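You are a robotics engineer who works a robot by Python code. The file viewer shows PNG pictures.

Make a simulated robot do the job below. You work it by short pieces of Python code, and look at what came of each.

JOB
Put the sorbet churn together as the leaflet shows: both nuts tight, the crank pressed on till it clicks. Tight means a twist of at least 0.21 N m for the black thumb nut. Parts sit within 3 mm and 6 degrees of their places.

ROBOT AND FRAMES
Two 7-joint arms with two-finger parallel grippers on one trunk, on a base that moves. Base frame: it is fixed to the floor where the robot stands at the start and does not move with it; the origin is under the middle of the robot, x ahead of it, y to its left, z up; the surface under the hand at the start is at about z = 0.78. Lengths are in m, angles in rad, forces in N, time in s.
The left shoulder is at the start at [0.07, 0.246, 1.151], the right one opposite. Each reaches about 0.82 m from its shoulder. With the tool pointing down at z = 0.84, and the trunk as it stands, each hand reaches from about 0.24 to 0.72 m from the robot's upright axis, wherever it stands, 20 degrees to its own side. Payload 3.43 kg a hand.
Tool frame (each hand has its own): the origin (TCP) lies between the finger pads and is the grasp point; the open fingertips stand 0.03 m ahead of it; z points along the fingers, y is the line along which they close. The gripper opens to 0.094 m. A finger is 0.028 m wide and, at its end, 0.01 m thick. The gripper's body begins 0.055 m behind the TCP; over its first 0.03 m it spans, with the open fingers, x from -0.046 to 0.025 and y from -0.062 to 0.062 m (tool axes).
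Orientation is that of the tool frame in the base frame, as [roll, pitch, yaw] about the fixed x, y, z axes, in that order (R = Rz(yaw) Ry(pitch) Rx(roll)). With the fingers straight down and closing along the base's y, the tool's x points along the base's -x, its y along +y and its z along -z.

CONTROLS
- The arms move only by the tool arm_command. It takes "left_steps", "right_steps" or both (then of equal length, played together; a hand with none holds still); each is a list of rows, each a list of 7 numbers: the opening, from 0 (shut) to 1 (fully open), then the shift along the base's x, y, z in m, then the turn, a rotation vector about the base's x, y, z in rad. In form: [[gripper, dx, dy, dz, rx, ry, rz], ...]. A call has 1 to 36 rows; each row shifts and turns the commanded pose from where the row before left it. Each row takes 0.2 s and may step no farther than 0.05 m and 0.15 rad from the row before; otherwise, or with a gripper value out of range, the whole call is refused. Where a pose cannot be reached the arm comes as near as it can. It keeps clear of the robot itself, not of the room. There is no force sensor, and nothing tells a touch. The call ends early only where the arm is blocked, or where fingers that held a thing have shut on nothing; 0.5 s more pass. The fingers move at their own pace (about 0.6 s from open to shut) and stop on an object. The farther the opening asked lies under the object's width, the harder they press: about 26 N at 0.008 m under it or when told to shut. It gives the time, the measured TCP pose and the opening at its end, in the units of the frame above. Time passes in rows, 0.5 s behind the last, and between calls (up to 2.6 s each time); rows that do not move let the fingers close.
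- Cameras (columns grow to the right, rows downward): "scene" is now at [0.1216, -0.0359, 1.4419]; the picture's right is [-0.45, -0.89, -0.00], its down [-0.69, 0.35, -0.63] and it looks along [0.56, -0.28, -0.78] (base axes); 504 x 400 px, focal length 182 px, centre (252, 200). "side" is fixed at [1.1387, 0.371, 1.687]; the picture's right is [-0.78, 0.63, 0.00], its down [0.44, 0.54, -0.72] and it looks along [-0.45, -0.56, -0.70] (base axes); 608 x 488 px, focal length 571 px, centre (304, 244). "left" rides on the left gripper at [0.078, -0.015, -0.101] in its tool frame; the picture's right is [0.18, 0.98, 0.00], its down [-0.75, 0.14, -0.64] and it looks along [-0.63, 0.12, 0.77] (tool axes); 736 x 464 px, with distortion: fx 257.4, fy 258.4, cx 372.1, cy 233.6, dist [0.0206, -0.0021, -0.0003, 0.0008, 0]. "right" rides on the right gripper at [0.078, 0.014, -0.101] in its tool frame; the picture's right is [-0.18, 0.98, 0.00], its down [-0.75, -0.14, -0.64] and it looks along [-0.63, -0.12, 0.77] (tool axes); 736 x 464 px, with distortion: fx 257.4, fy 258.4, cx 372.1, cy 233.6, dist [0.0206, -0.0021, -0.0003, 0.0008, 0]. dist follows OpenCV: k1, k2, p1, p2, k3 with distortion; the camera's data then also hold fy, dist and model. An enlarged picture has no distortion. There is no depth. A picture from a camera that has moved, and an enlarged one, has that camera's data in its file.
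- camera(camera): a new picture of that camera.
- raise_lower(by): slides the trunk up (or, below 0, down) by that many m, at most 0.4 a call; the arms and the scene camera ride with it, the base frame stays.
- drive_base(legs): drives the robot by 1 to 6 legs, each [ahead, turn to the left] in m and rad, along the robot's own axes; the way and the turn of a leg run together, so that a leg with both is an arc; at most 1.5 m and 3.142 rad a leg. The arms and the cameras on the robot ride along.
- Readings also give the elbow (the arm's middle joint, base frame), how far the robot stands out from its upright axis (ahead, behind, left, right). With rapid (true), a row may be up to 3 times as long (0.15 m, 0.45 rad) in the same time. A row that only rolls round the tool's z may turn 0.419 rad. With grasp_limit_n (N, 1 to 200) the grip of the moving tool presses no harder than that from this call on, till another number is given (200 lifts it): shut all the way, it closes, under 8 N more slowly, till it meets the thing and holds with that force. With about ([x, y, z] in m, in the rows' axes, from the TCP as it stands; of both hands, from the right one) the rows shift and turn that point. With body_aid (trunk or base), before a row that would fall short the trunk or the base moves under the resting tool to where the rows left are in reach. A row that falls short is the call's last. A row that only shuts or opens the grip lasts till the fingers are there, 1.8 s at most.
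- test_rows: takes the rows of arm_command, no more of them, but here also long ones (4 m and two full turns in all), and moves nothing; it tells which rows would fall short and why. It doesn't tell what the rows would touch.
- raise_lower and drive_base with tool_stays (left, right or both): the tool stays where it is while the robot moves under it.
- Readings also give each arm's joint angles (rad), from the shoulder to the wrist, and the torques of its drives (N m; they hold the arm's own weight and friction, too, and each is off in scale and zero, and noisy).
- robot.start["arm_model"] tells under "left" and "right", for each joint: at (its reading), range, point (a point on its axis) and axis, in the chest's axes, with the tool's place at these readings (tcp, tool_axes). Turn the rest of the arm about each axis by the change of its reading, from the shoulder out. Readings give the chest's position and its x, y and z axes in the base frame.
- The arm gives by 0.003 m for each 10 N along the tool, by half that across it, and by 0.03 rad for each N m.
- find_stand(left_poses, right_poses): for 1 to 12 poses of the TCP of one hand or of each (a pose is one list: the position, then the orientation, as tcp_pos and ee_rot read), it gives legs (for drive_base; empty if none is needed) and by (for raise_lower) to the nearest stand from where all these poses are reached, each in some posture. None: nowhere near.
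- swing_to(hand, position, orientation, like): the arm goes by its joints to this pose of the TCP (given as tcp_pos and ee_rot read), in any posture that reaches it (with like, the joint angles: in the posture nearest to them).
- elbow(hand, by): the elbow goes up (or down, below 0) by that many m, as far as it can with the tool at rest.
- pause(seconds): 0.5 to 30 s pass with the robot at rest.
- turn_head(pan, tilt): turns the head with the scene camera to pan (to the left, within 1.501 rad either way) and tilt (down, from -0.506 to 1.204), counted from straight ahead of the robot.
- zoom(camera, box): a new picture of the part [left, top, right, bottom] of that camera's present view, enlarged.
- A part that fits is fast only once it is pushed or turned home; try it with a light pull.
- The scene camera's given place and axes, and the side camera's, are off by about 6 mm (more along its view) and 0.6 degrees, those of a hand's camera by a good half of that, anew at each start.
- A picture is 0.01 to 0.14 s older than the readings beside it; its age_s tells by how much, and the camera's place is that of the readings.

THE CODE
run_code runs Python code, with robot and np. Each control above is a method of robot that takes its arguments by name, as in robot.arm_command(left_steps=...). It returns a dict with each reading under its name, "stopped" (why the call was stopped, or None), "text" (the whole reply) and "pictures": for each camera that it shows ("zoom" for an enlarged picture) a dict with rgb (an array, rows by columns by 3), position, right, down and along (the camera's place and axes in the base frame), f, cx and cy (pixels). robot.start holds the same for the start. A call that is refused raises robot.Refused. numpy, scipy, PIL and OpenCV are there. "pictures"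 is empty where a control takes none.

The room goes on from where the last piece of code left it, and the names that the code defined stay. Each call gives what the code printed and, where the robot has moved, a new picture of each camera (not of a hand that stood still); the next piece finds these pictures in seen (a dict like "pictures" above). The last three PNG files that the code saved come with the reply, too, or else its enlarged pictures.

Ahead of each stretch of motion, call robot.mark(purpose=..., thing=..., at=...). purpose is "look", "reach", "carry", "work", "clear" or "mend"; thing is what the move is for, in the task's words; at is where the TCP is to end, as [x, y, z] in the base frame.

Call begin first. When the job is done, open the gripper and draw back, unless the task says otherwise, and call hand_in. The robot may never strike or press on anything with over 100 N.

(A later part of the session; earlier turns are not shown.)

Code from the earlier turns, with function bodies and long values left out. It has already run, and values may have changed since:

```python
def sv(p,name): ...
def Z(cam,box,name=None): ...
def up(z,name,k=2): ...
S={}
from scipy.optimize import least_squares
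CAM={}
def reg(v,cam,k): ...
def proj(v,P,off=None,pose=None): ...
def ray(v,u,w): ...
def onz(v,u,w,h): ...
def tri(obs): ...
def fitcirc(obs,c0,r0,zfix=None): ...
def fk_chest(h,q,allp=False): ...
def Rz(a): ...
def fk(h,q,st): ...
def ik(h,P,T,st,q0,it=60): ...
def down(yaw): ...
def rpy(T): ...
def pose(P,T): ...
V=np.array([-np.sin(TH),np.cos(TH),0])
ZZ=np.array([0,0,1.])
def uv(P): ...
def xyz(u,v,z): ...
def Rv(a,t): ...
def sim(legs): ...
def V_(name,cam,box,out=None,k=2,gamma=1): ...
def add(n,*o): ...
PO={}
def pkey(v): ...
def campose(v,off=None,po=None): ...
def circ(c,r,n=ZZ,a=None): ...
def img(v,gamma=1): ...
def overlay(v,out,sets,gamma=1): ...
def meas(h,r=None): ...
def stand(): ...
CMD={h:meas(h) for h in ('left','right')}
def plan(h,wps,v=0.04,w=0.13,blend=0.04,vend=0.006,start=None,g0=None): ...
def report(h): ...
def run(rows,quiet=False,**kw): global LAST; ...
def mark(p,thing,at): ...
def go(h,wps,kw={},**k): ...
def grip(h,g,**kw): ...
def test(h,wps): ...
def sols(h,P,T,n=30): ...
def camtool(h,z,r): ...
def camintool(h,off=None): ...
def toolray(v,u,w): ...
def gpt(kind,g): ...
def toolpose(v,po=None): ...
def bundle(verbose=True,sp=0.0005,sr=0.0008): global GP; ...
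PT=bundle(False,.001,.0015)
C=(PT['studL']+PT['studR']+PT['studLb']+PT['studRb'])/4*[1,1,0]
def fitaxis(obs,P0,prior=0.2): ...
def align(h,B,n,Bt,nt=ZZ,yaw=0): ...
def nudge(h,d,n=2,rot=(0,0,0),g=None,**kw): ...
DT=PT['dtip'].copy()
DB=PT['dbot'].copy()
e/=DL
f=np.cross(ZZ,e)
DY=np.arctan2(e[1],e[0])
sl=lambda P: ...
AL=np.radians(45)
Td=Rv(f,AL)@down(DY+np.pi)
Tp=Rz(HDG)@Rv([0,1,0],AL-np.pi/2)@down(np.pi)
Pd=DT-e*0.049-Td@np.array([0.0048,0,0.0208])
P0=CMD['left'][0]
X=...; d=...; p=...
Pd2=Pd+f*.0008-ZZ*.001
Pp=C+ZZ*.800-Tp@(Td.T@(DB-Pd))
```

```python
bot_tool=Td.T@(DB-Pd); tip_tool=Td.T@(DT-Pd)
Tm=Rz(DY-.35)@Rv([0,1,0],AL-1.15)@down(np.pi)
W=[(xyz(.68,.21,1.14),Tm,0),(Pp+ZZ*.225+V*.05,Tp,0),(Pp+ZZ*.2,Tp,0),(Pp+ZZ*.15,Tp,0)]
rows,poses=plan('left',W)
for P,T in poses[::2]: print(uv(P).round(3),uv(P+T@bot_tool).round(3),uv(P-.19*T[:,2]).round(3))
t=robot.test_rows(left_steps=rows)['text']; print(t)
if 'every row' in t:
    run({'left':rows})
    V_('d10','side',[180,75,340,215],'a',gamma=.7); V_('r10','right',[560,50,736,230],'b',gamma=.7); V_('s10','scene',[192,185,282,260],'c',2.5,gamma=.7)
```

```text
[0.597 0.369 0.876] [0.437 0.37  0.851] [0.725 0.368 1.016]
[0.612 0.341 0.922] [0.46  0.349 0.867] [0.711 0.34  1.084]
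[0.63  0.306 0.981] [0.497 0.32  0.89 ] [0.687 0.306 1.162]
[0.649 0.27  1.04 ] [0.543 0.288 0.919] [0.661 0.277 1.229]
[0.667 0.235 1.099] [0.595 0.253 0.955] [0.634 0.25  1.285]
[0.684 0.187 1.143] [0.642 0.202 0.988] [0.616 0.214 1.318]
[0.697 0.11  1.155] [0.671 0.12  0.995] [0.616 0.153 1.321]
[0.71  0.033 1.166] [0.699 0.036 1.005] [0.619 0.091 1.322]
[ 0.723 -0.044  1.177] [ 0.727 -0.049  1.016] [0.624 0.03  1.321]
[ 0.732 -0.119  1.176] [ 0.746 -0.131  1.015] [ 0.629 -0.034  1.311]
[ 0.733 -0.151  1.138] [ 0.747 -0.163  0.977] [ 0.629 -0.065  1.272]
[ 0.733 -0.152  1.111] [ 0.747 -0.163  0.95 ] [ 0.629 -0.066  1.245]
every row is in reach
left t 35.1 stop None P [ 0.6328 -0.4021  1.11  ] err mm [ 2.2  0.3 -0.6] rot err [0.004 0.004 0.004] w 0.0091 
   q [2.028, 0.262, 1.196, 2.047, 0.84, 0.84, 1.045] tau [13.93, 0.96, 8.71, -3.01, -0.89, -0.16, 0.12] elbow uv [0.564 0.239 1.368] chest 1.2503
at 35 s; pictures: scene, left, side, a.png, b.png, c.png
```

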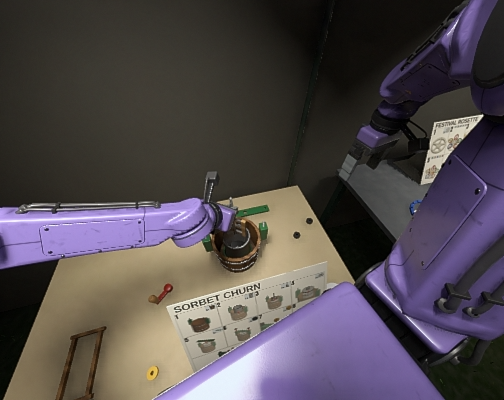

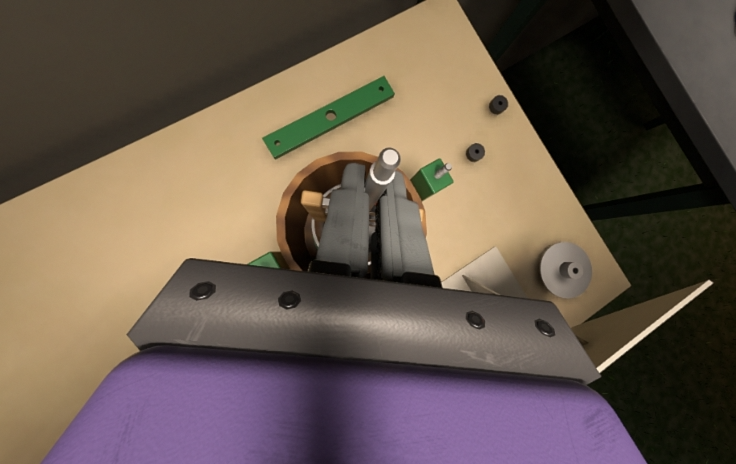

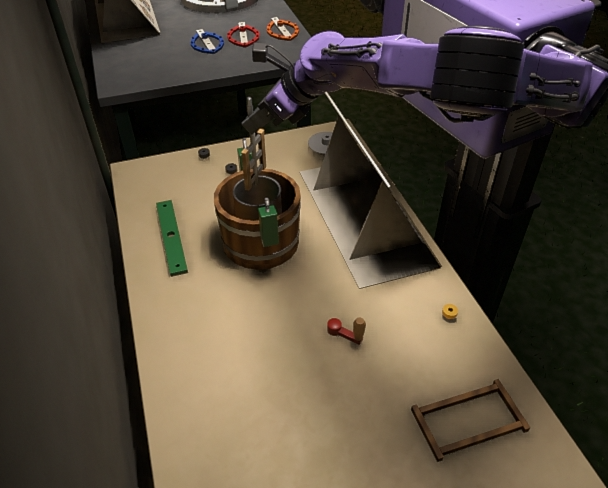

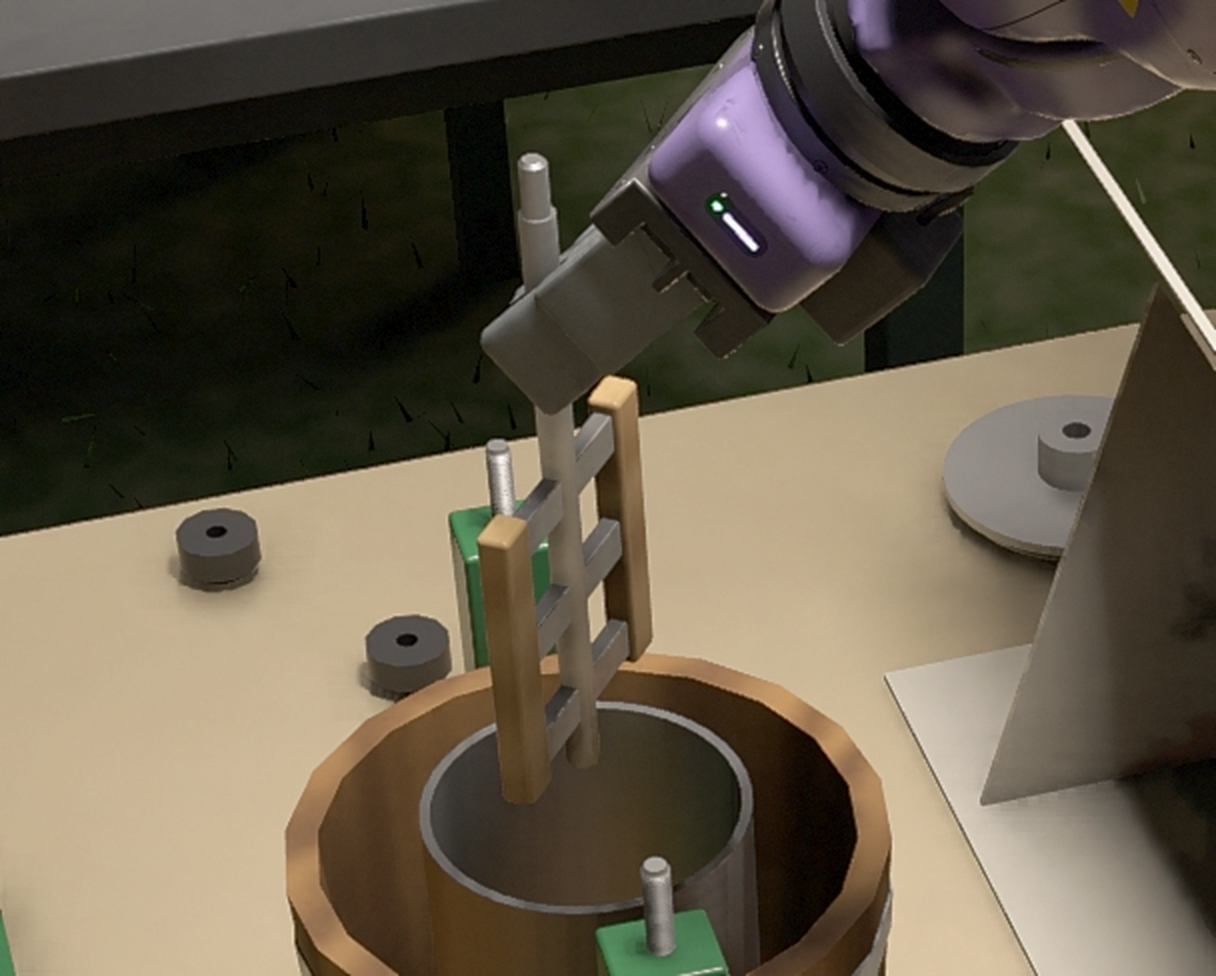

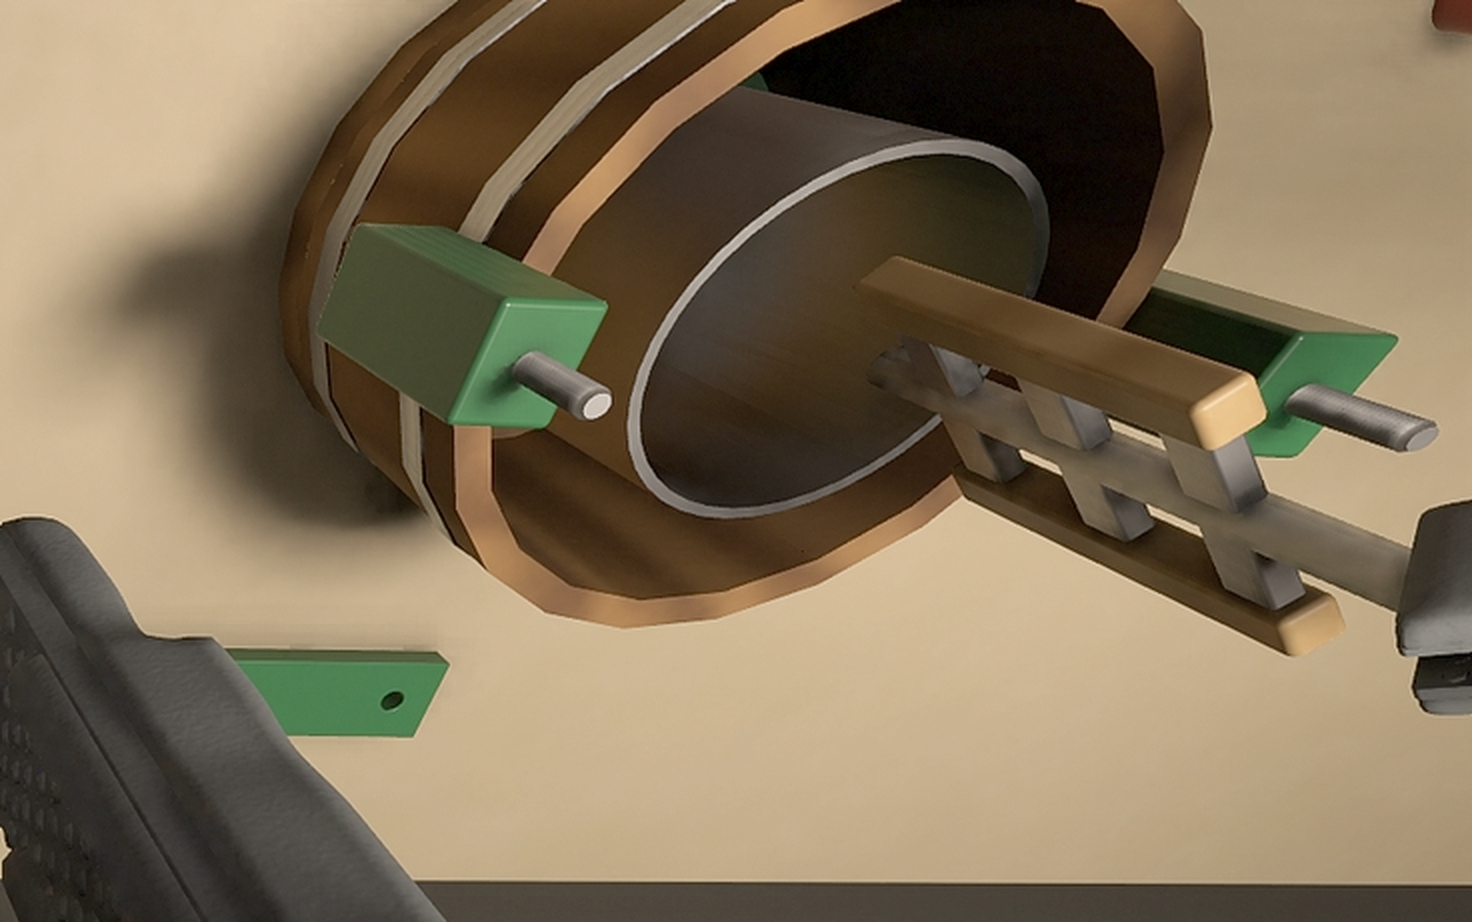

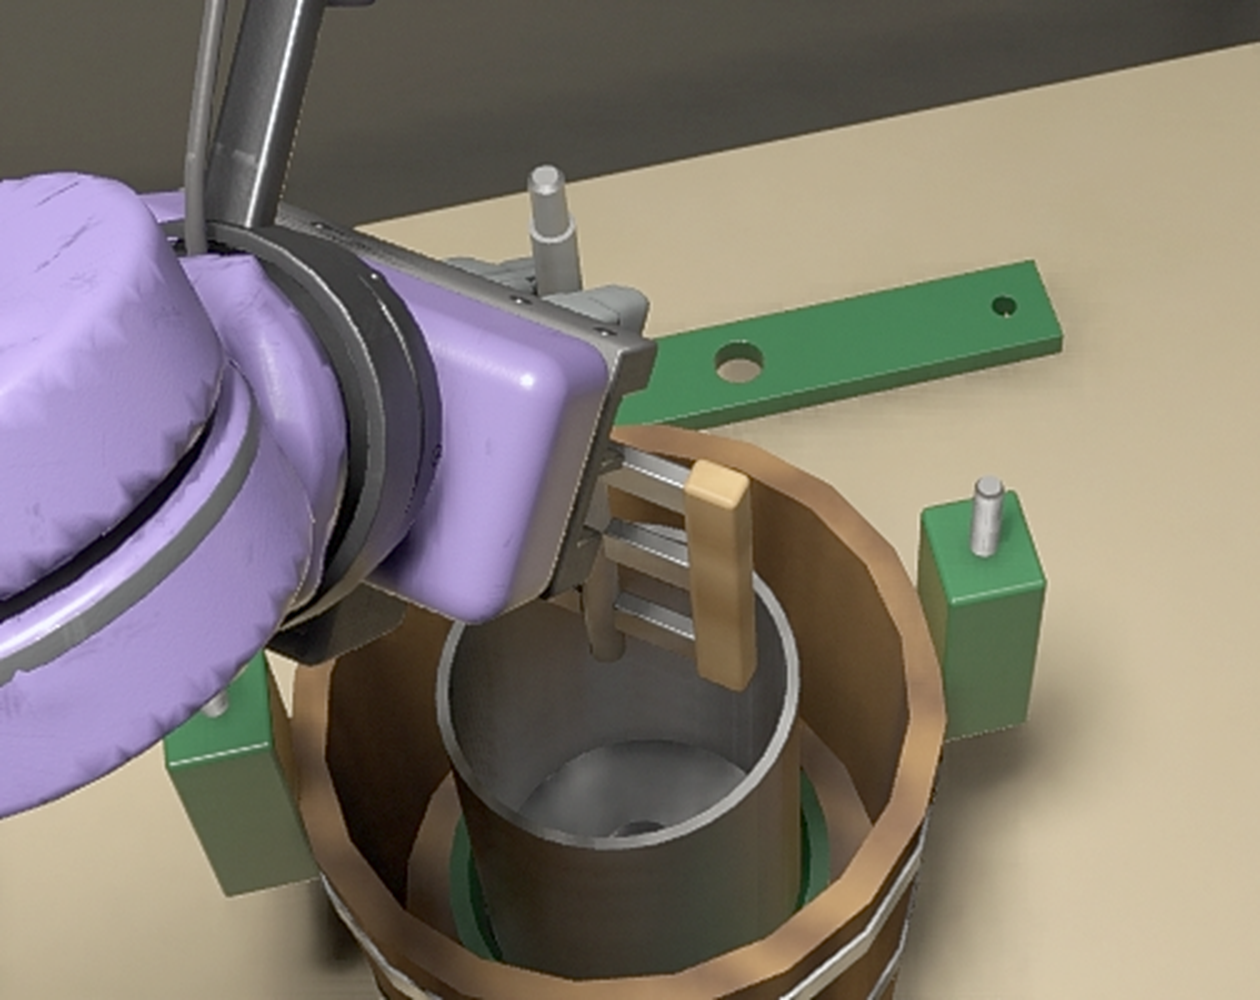

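```python
VK={}
def pkey(v): return VK.get(v) or (CAM[v][0],)+tuple(np.round(S[v]['position'],4))+tuple(np.round(S[v]['along'],4))
def reloc(v,lm,also=(),sp=.001,sr=.0015):
    k=(CAM[v][0],99.,v)
    for x in (v,)+tuple(also): VK[x]=k
    P=np.array([PT[n] for n in lm]); uvs=np.array(list(lm.values()))
    s=least_squares(lambda x:np.r_[((proj(v,P,pose=campose(v,None,{k:x}))-uvs)/1.2).ravel(),x/([sp]*3+[sr]*3)],np.zeros(6),x_scale=.001)
    PO[k]=s.x; print('reloc',v,s.x,s.fun[:-6].round(1))
reloc('s10',{'studR':(989,486),'bR':(1003.5,306),'bM':(739,362)})
reloc('r10',{'studR':(595.5,405),'studL':(1422,437),'bL':(392,701)})
reloc('r8b',{'studR':(490.5,627),'studL':(1415,664)})
reloc('s8a',{'studR':(990.5,285.5),'studL':(193,447),'bR':(1004,105.5),'bM':(739.5,162),'bL':(464,218.5)})
print(proj('d10',PT['studL']),proj('d10',PT['studR']),proj('d8b',PT['studL']))
cf=fitcirc([('d8b',326,360),('d8b',875,340),('d8b',620,179),('d8b',585,529),('r8b',526,650),('r8b',999,425),('r8b',890,329),('r8b',642,753),('s8a',437,492),('s8a',801,470),('s8a',628,323),('s8a',610,649)],[.64,-.42,.93],.05); print('can',cf,C)
tip=tri([('d10',533,160),('s10',545.5,176)]); bot=tri([('d10',583.5,757),('s10',607,648),('r10',888,368)]); print(tip,bot,np.linalg.norm(tip[0]-bot[0]))
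V_('l10','left',[250,60,610,310],'a')
P,T=toolpose('l10'); print(P+T@tip_tool,P+T@bot_tool)
overlay('d10','b',[circ(bot[0],.004)[::5],circ(bot[0]+(tip[0]-bot[0])*.01,.005)[::5],tip[0]],.7)
```

```text
reloc s10 [ 0.0002  0.0001 -0.0001 -0.0004  0.0001 -0.0002] [ 0.2 -0.1  0.1 -0.2 -0.3  0.4]
reloc r10 [ 0.0014 -0.0006 -0.0003  0.0017  0.0007  0.0004] [ 0.5 -0.2 -0.3  0.6  0.2 -1. ]
reloc r8b [ 0.0014 -0.0008 -0.0006  0.0008  0.0004 -0.0001] [ 0.7 -0.2 -0.4 -0. ]
reloc s8a [-0.0001 -0.     -0.0003 -0.0007  0.0002 -0.0002] [ 0.1 -0.2 -0.3 -0.2  0.3 -0.1  0.  -0.1 -0.1  0.7]
[654.7644 864.7026] [497.4403 446.36  ] [713.7076 448.2531]
can (array([ 0.639 , -0.4188,  0.9297,  0.05  ]), np.float64(0.0002562662407250074)) [ 0.6396 -0.4183  0.    ]
(array([ 0.6395, -0.4174,  1.1471]), [np.float64(0.22), np.float64(0.22)]) (array([ 0.6397, -0.4171,  0.949 ]), [np.float64(0.09), np.float64(0.54), np.float64(0.57)]) 0.19803718757793215
[ 0.6387 -0.4183  1.148 ] [ 0.638  -0.4176  0.9497]
at 35 s; pictures: a.png, b.png
```

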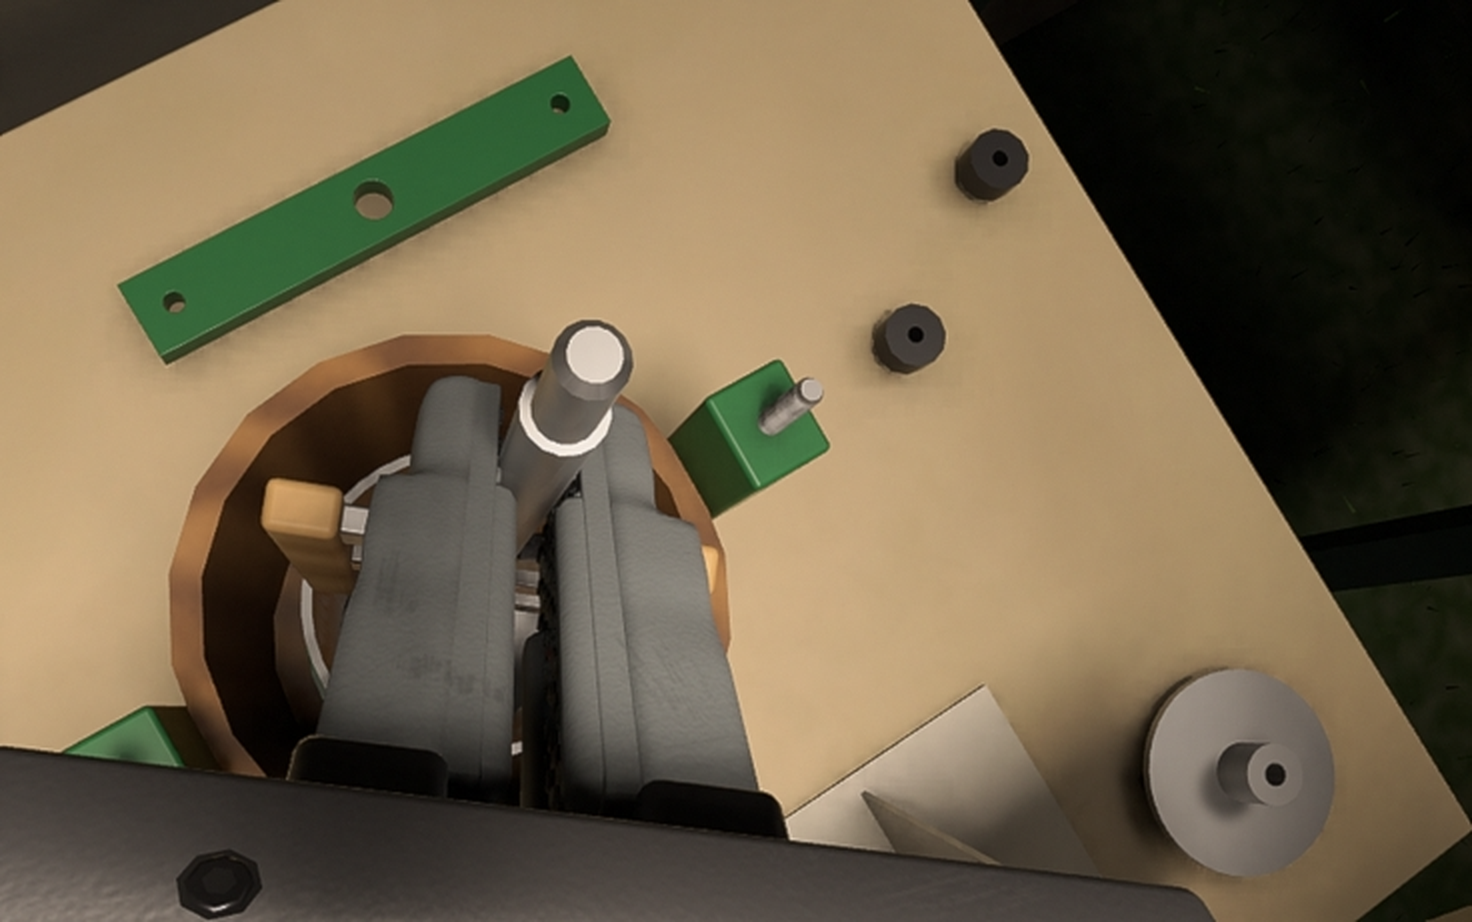

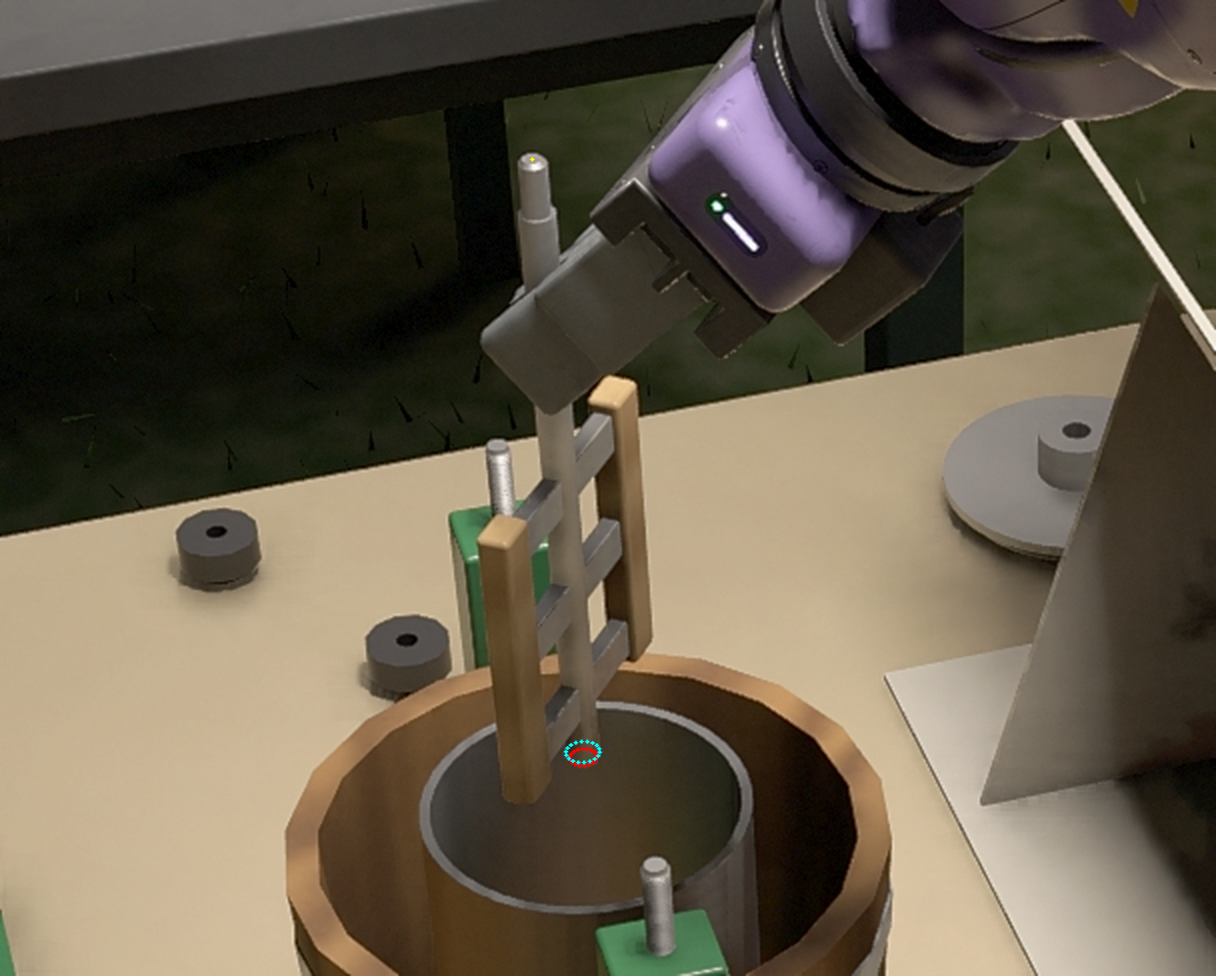

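```python
for n,p in {'bR':(560,103),'bM':(373,199.5),'bL':(174,302),'studR':(811.5,390),'nutA':(915.5,334.5),'nutB':(1000,158.5),'lid':(1275.5,775),'bc1':(571,55),'bc2':(117,285)}.items(): add(n,('l10',)+p)
add('tip10',('l10',595,354),('d10',533,160),('s10',545.5,176))
for n,p in {'studR':(989,486),'bR':(1003.5,306),'bM':(739,362)}.items(): add(n,('s10',)+p)
CC=np.r_[cf[0][:2],0]
n=tip[0]-bot[0]; n/=np.linalg.norm(n)
P,T=align('left',bot[0],n,CC+ZZ*.803)
mark('carry','dasher',P)
go('left',[(P+ZZ*.125,T,0),(P,T,0)],v=.022,vend=.002)
V_('d11','side',[205,130,325,230],'a',gamma=.7); V_('r11','right',[560,50,736,230],'b',gamma=.7); V_('s11','scene',[192,200,282,275],'c',2.5,gamma=.7)
```

```text
left t 37.5 stop None P [ 0.6313 -0.4026  0.965 ] err mm [1.2 1.3 0.4] rot err [0.005 0.001 0.005] w 0.0091 
   q [1.679, 0.175, 1.035, 1.925, 0.325, 0.84, 1.278] tau [14.93, -0.8, 8.66, -0.56, -0.75, -0.01, 0.07] elbow uv [0.595 0.221 1.266] chest 1.2503
at 37 s; pictures: scene, left, side, a.png, b.png, c.png
```

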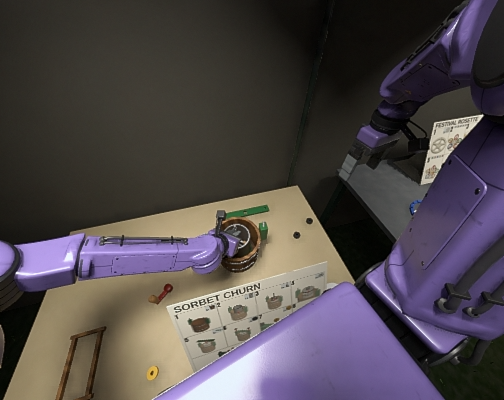

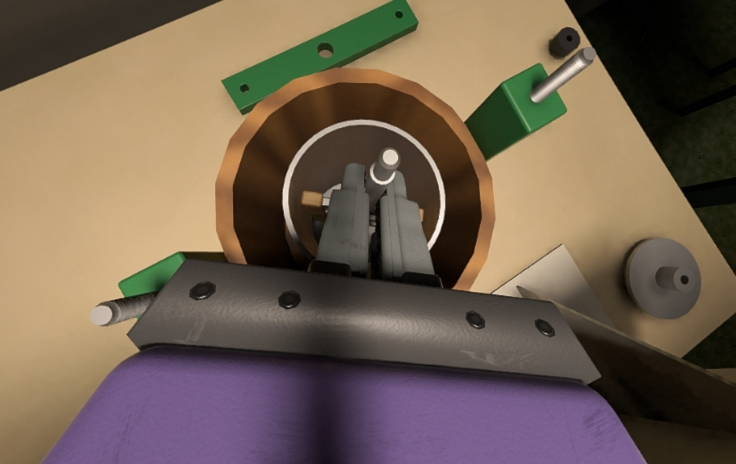

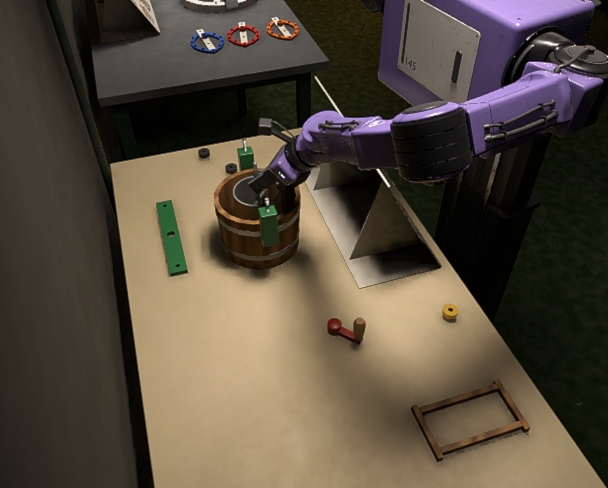

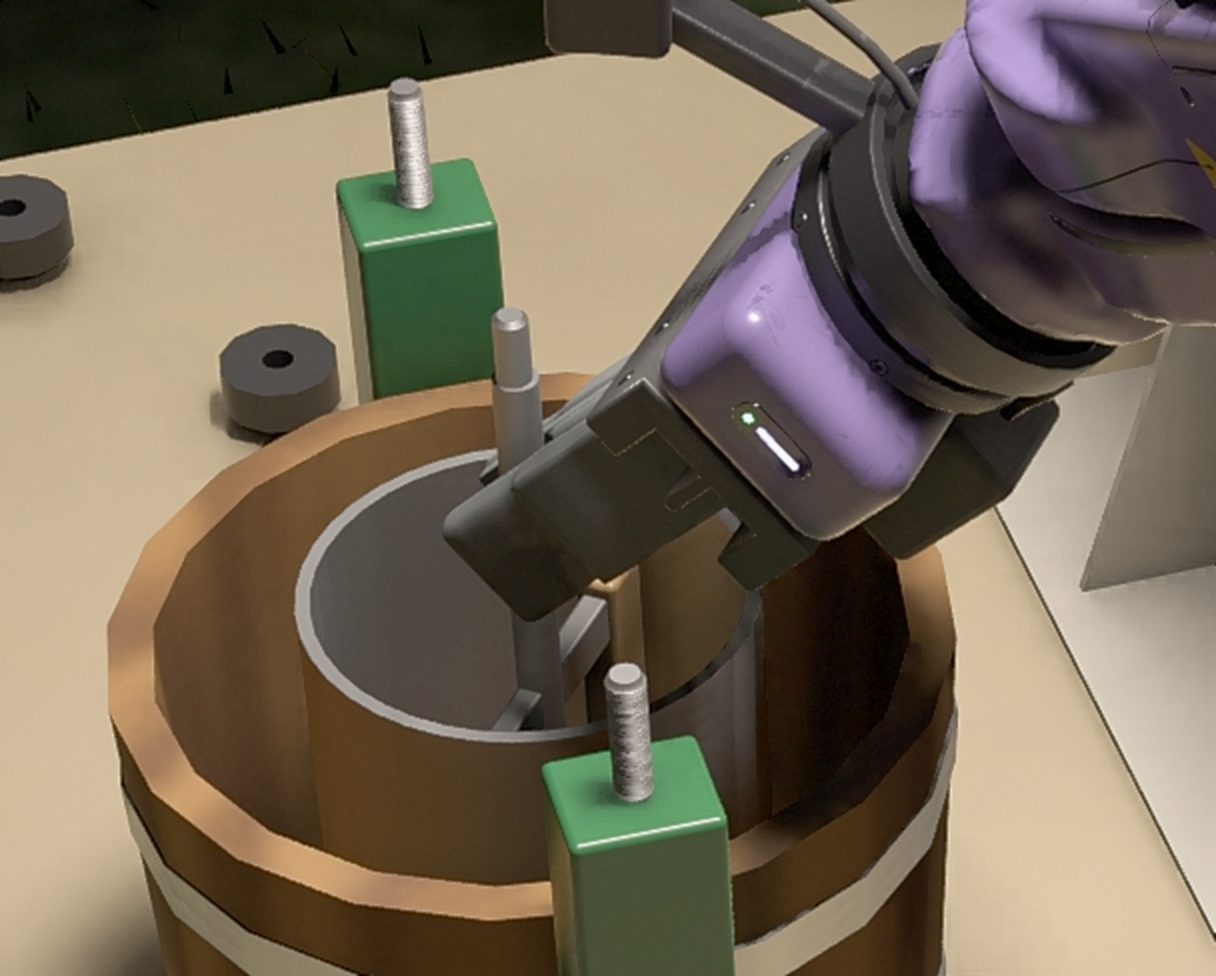

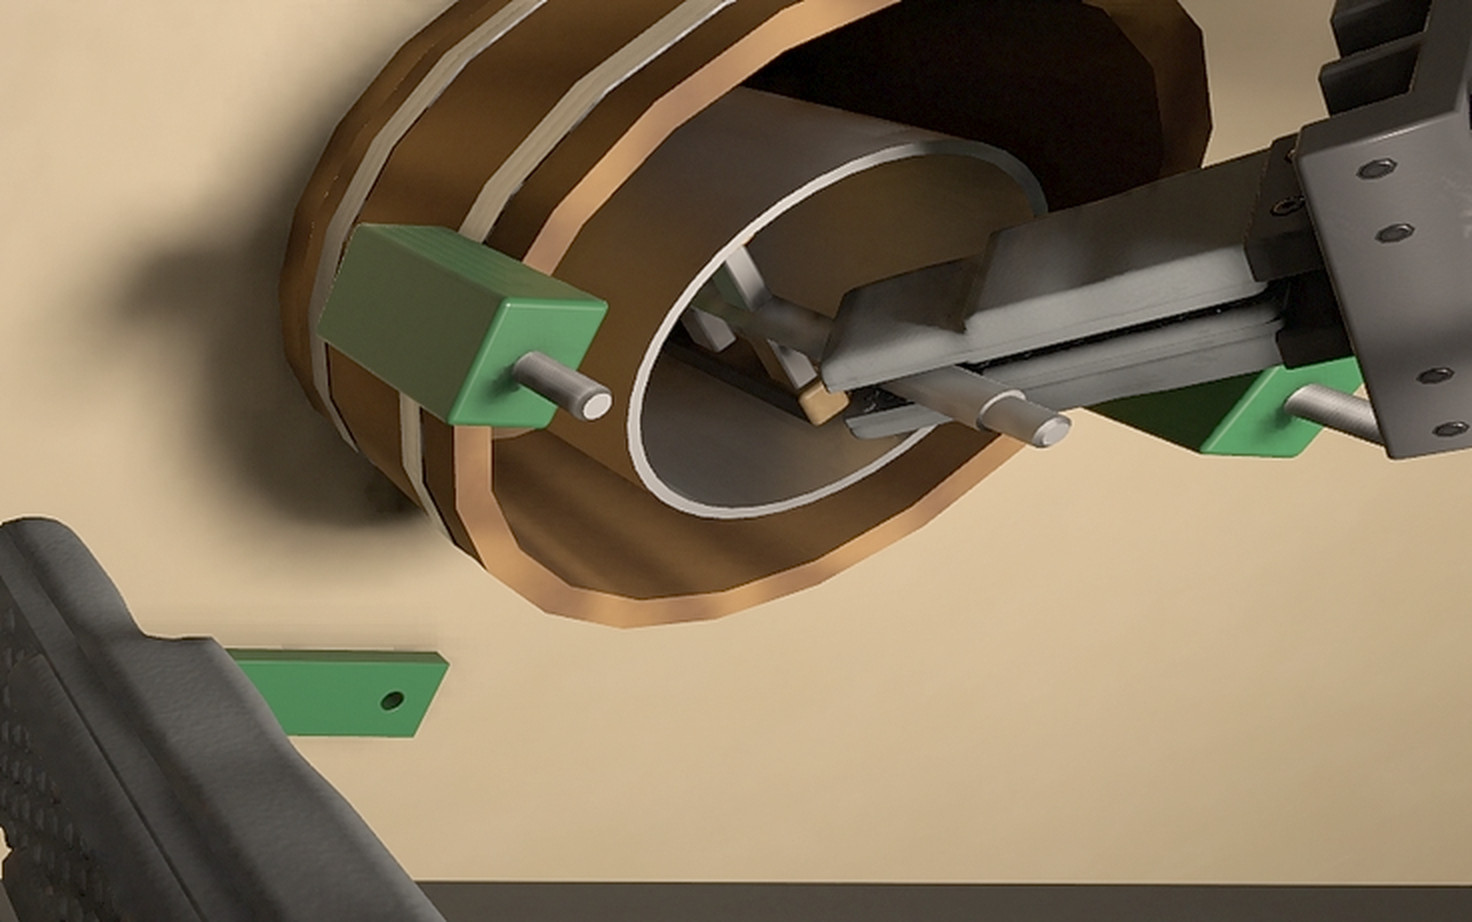

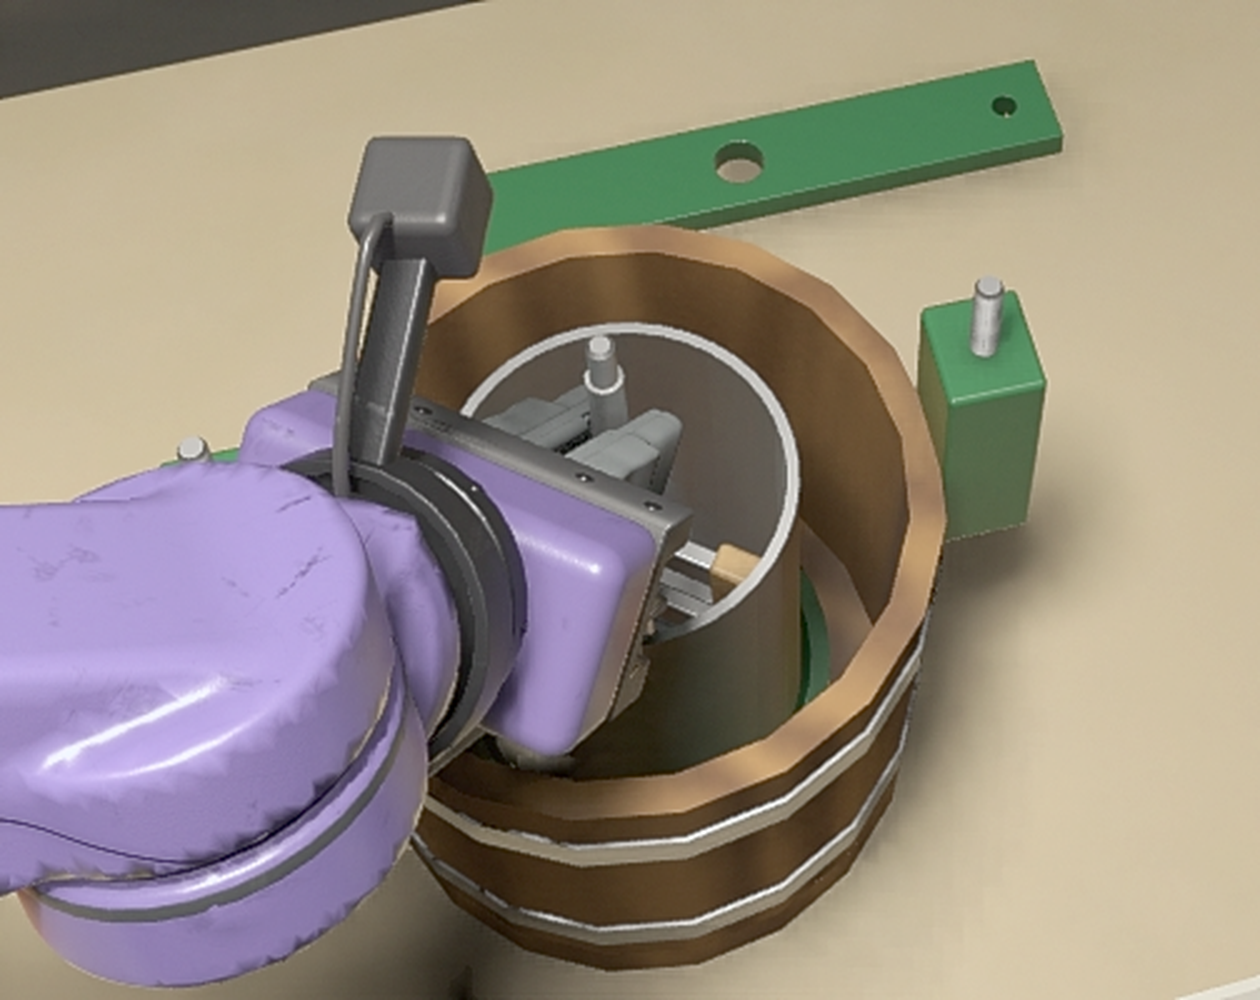

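```python
reloc('s11',{'studR':(989,286),'studL':(192.5,447),'bR':(1003.5,105.5),'bM':(739,162)})
reloc('r11',{'studR':(595.5,405),'studL':(1422,437),'bL':(392,701)})
print(tri([('d11',509,316),('r11',1055,433),('s11',599.5,346)]))
t11=tri([('d11',509,316),('r11',1055,433),('s11',599.5,346)])[0]
d=CC-t11; print(d)
nudge('left',[d[0]*.7,d[1]*.7,-.0045],3)
V_('d12','side',[205,130,325,230],'a',gamma=.7); V_('s12','scene',[192,200,282,275],'b',2.5,gamma=.7);V_('l12','left',[250,60,610,310],'c')
```

```text
reloc s11 [-0.      0.0001 -0.0007 -0.0004  0.0002 -0.0002] [ 0.5 -0.4 -0.6  0.2  0.3  0.  -0.   0.1]
reloc r11 [ 0.0014 -0.0006 -0.0004  0.0017  0.0007  0.0004] [ 0.6 -0.2 -0.3  0.6  0.2 -1. ]
(array([ 0.6385, -0.4181,  1.0017]), [np.float64(0.11), np.float64(0.08), np.float64(0.17)])
[ 0.0006 -0.0008 -1.0017]
left t 38.5 stop None P [ 0.63   -0.4038  0.962 ] err mm [-0.6  0.6  1.9] rot err [0.004 0.001 0.004] w 0.0091 
   q [1.693, 0.166, 1.026, 1.922, 0.333, 0.827, 1.293] tau [12.37, -1.38, 4.74, -0.52, -0.04, 0.24, 0.12] elbow uv [0.594 0.217 1.272] chest 1.2495
at 38 s; pictures: scene, side, a.png, b.png, c.png
```

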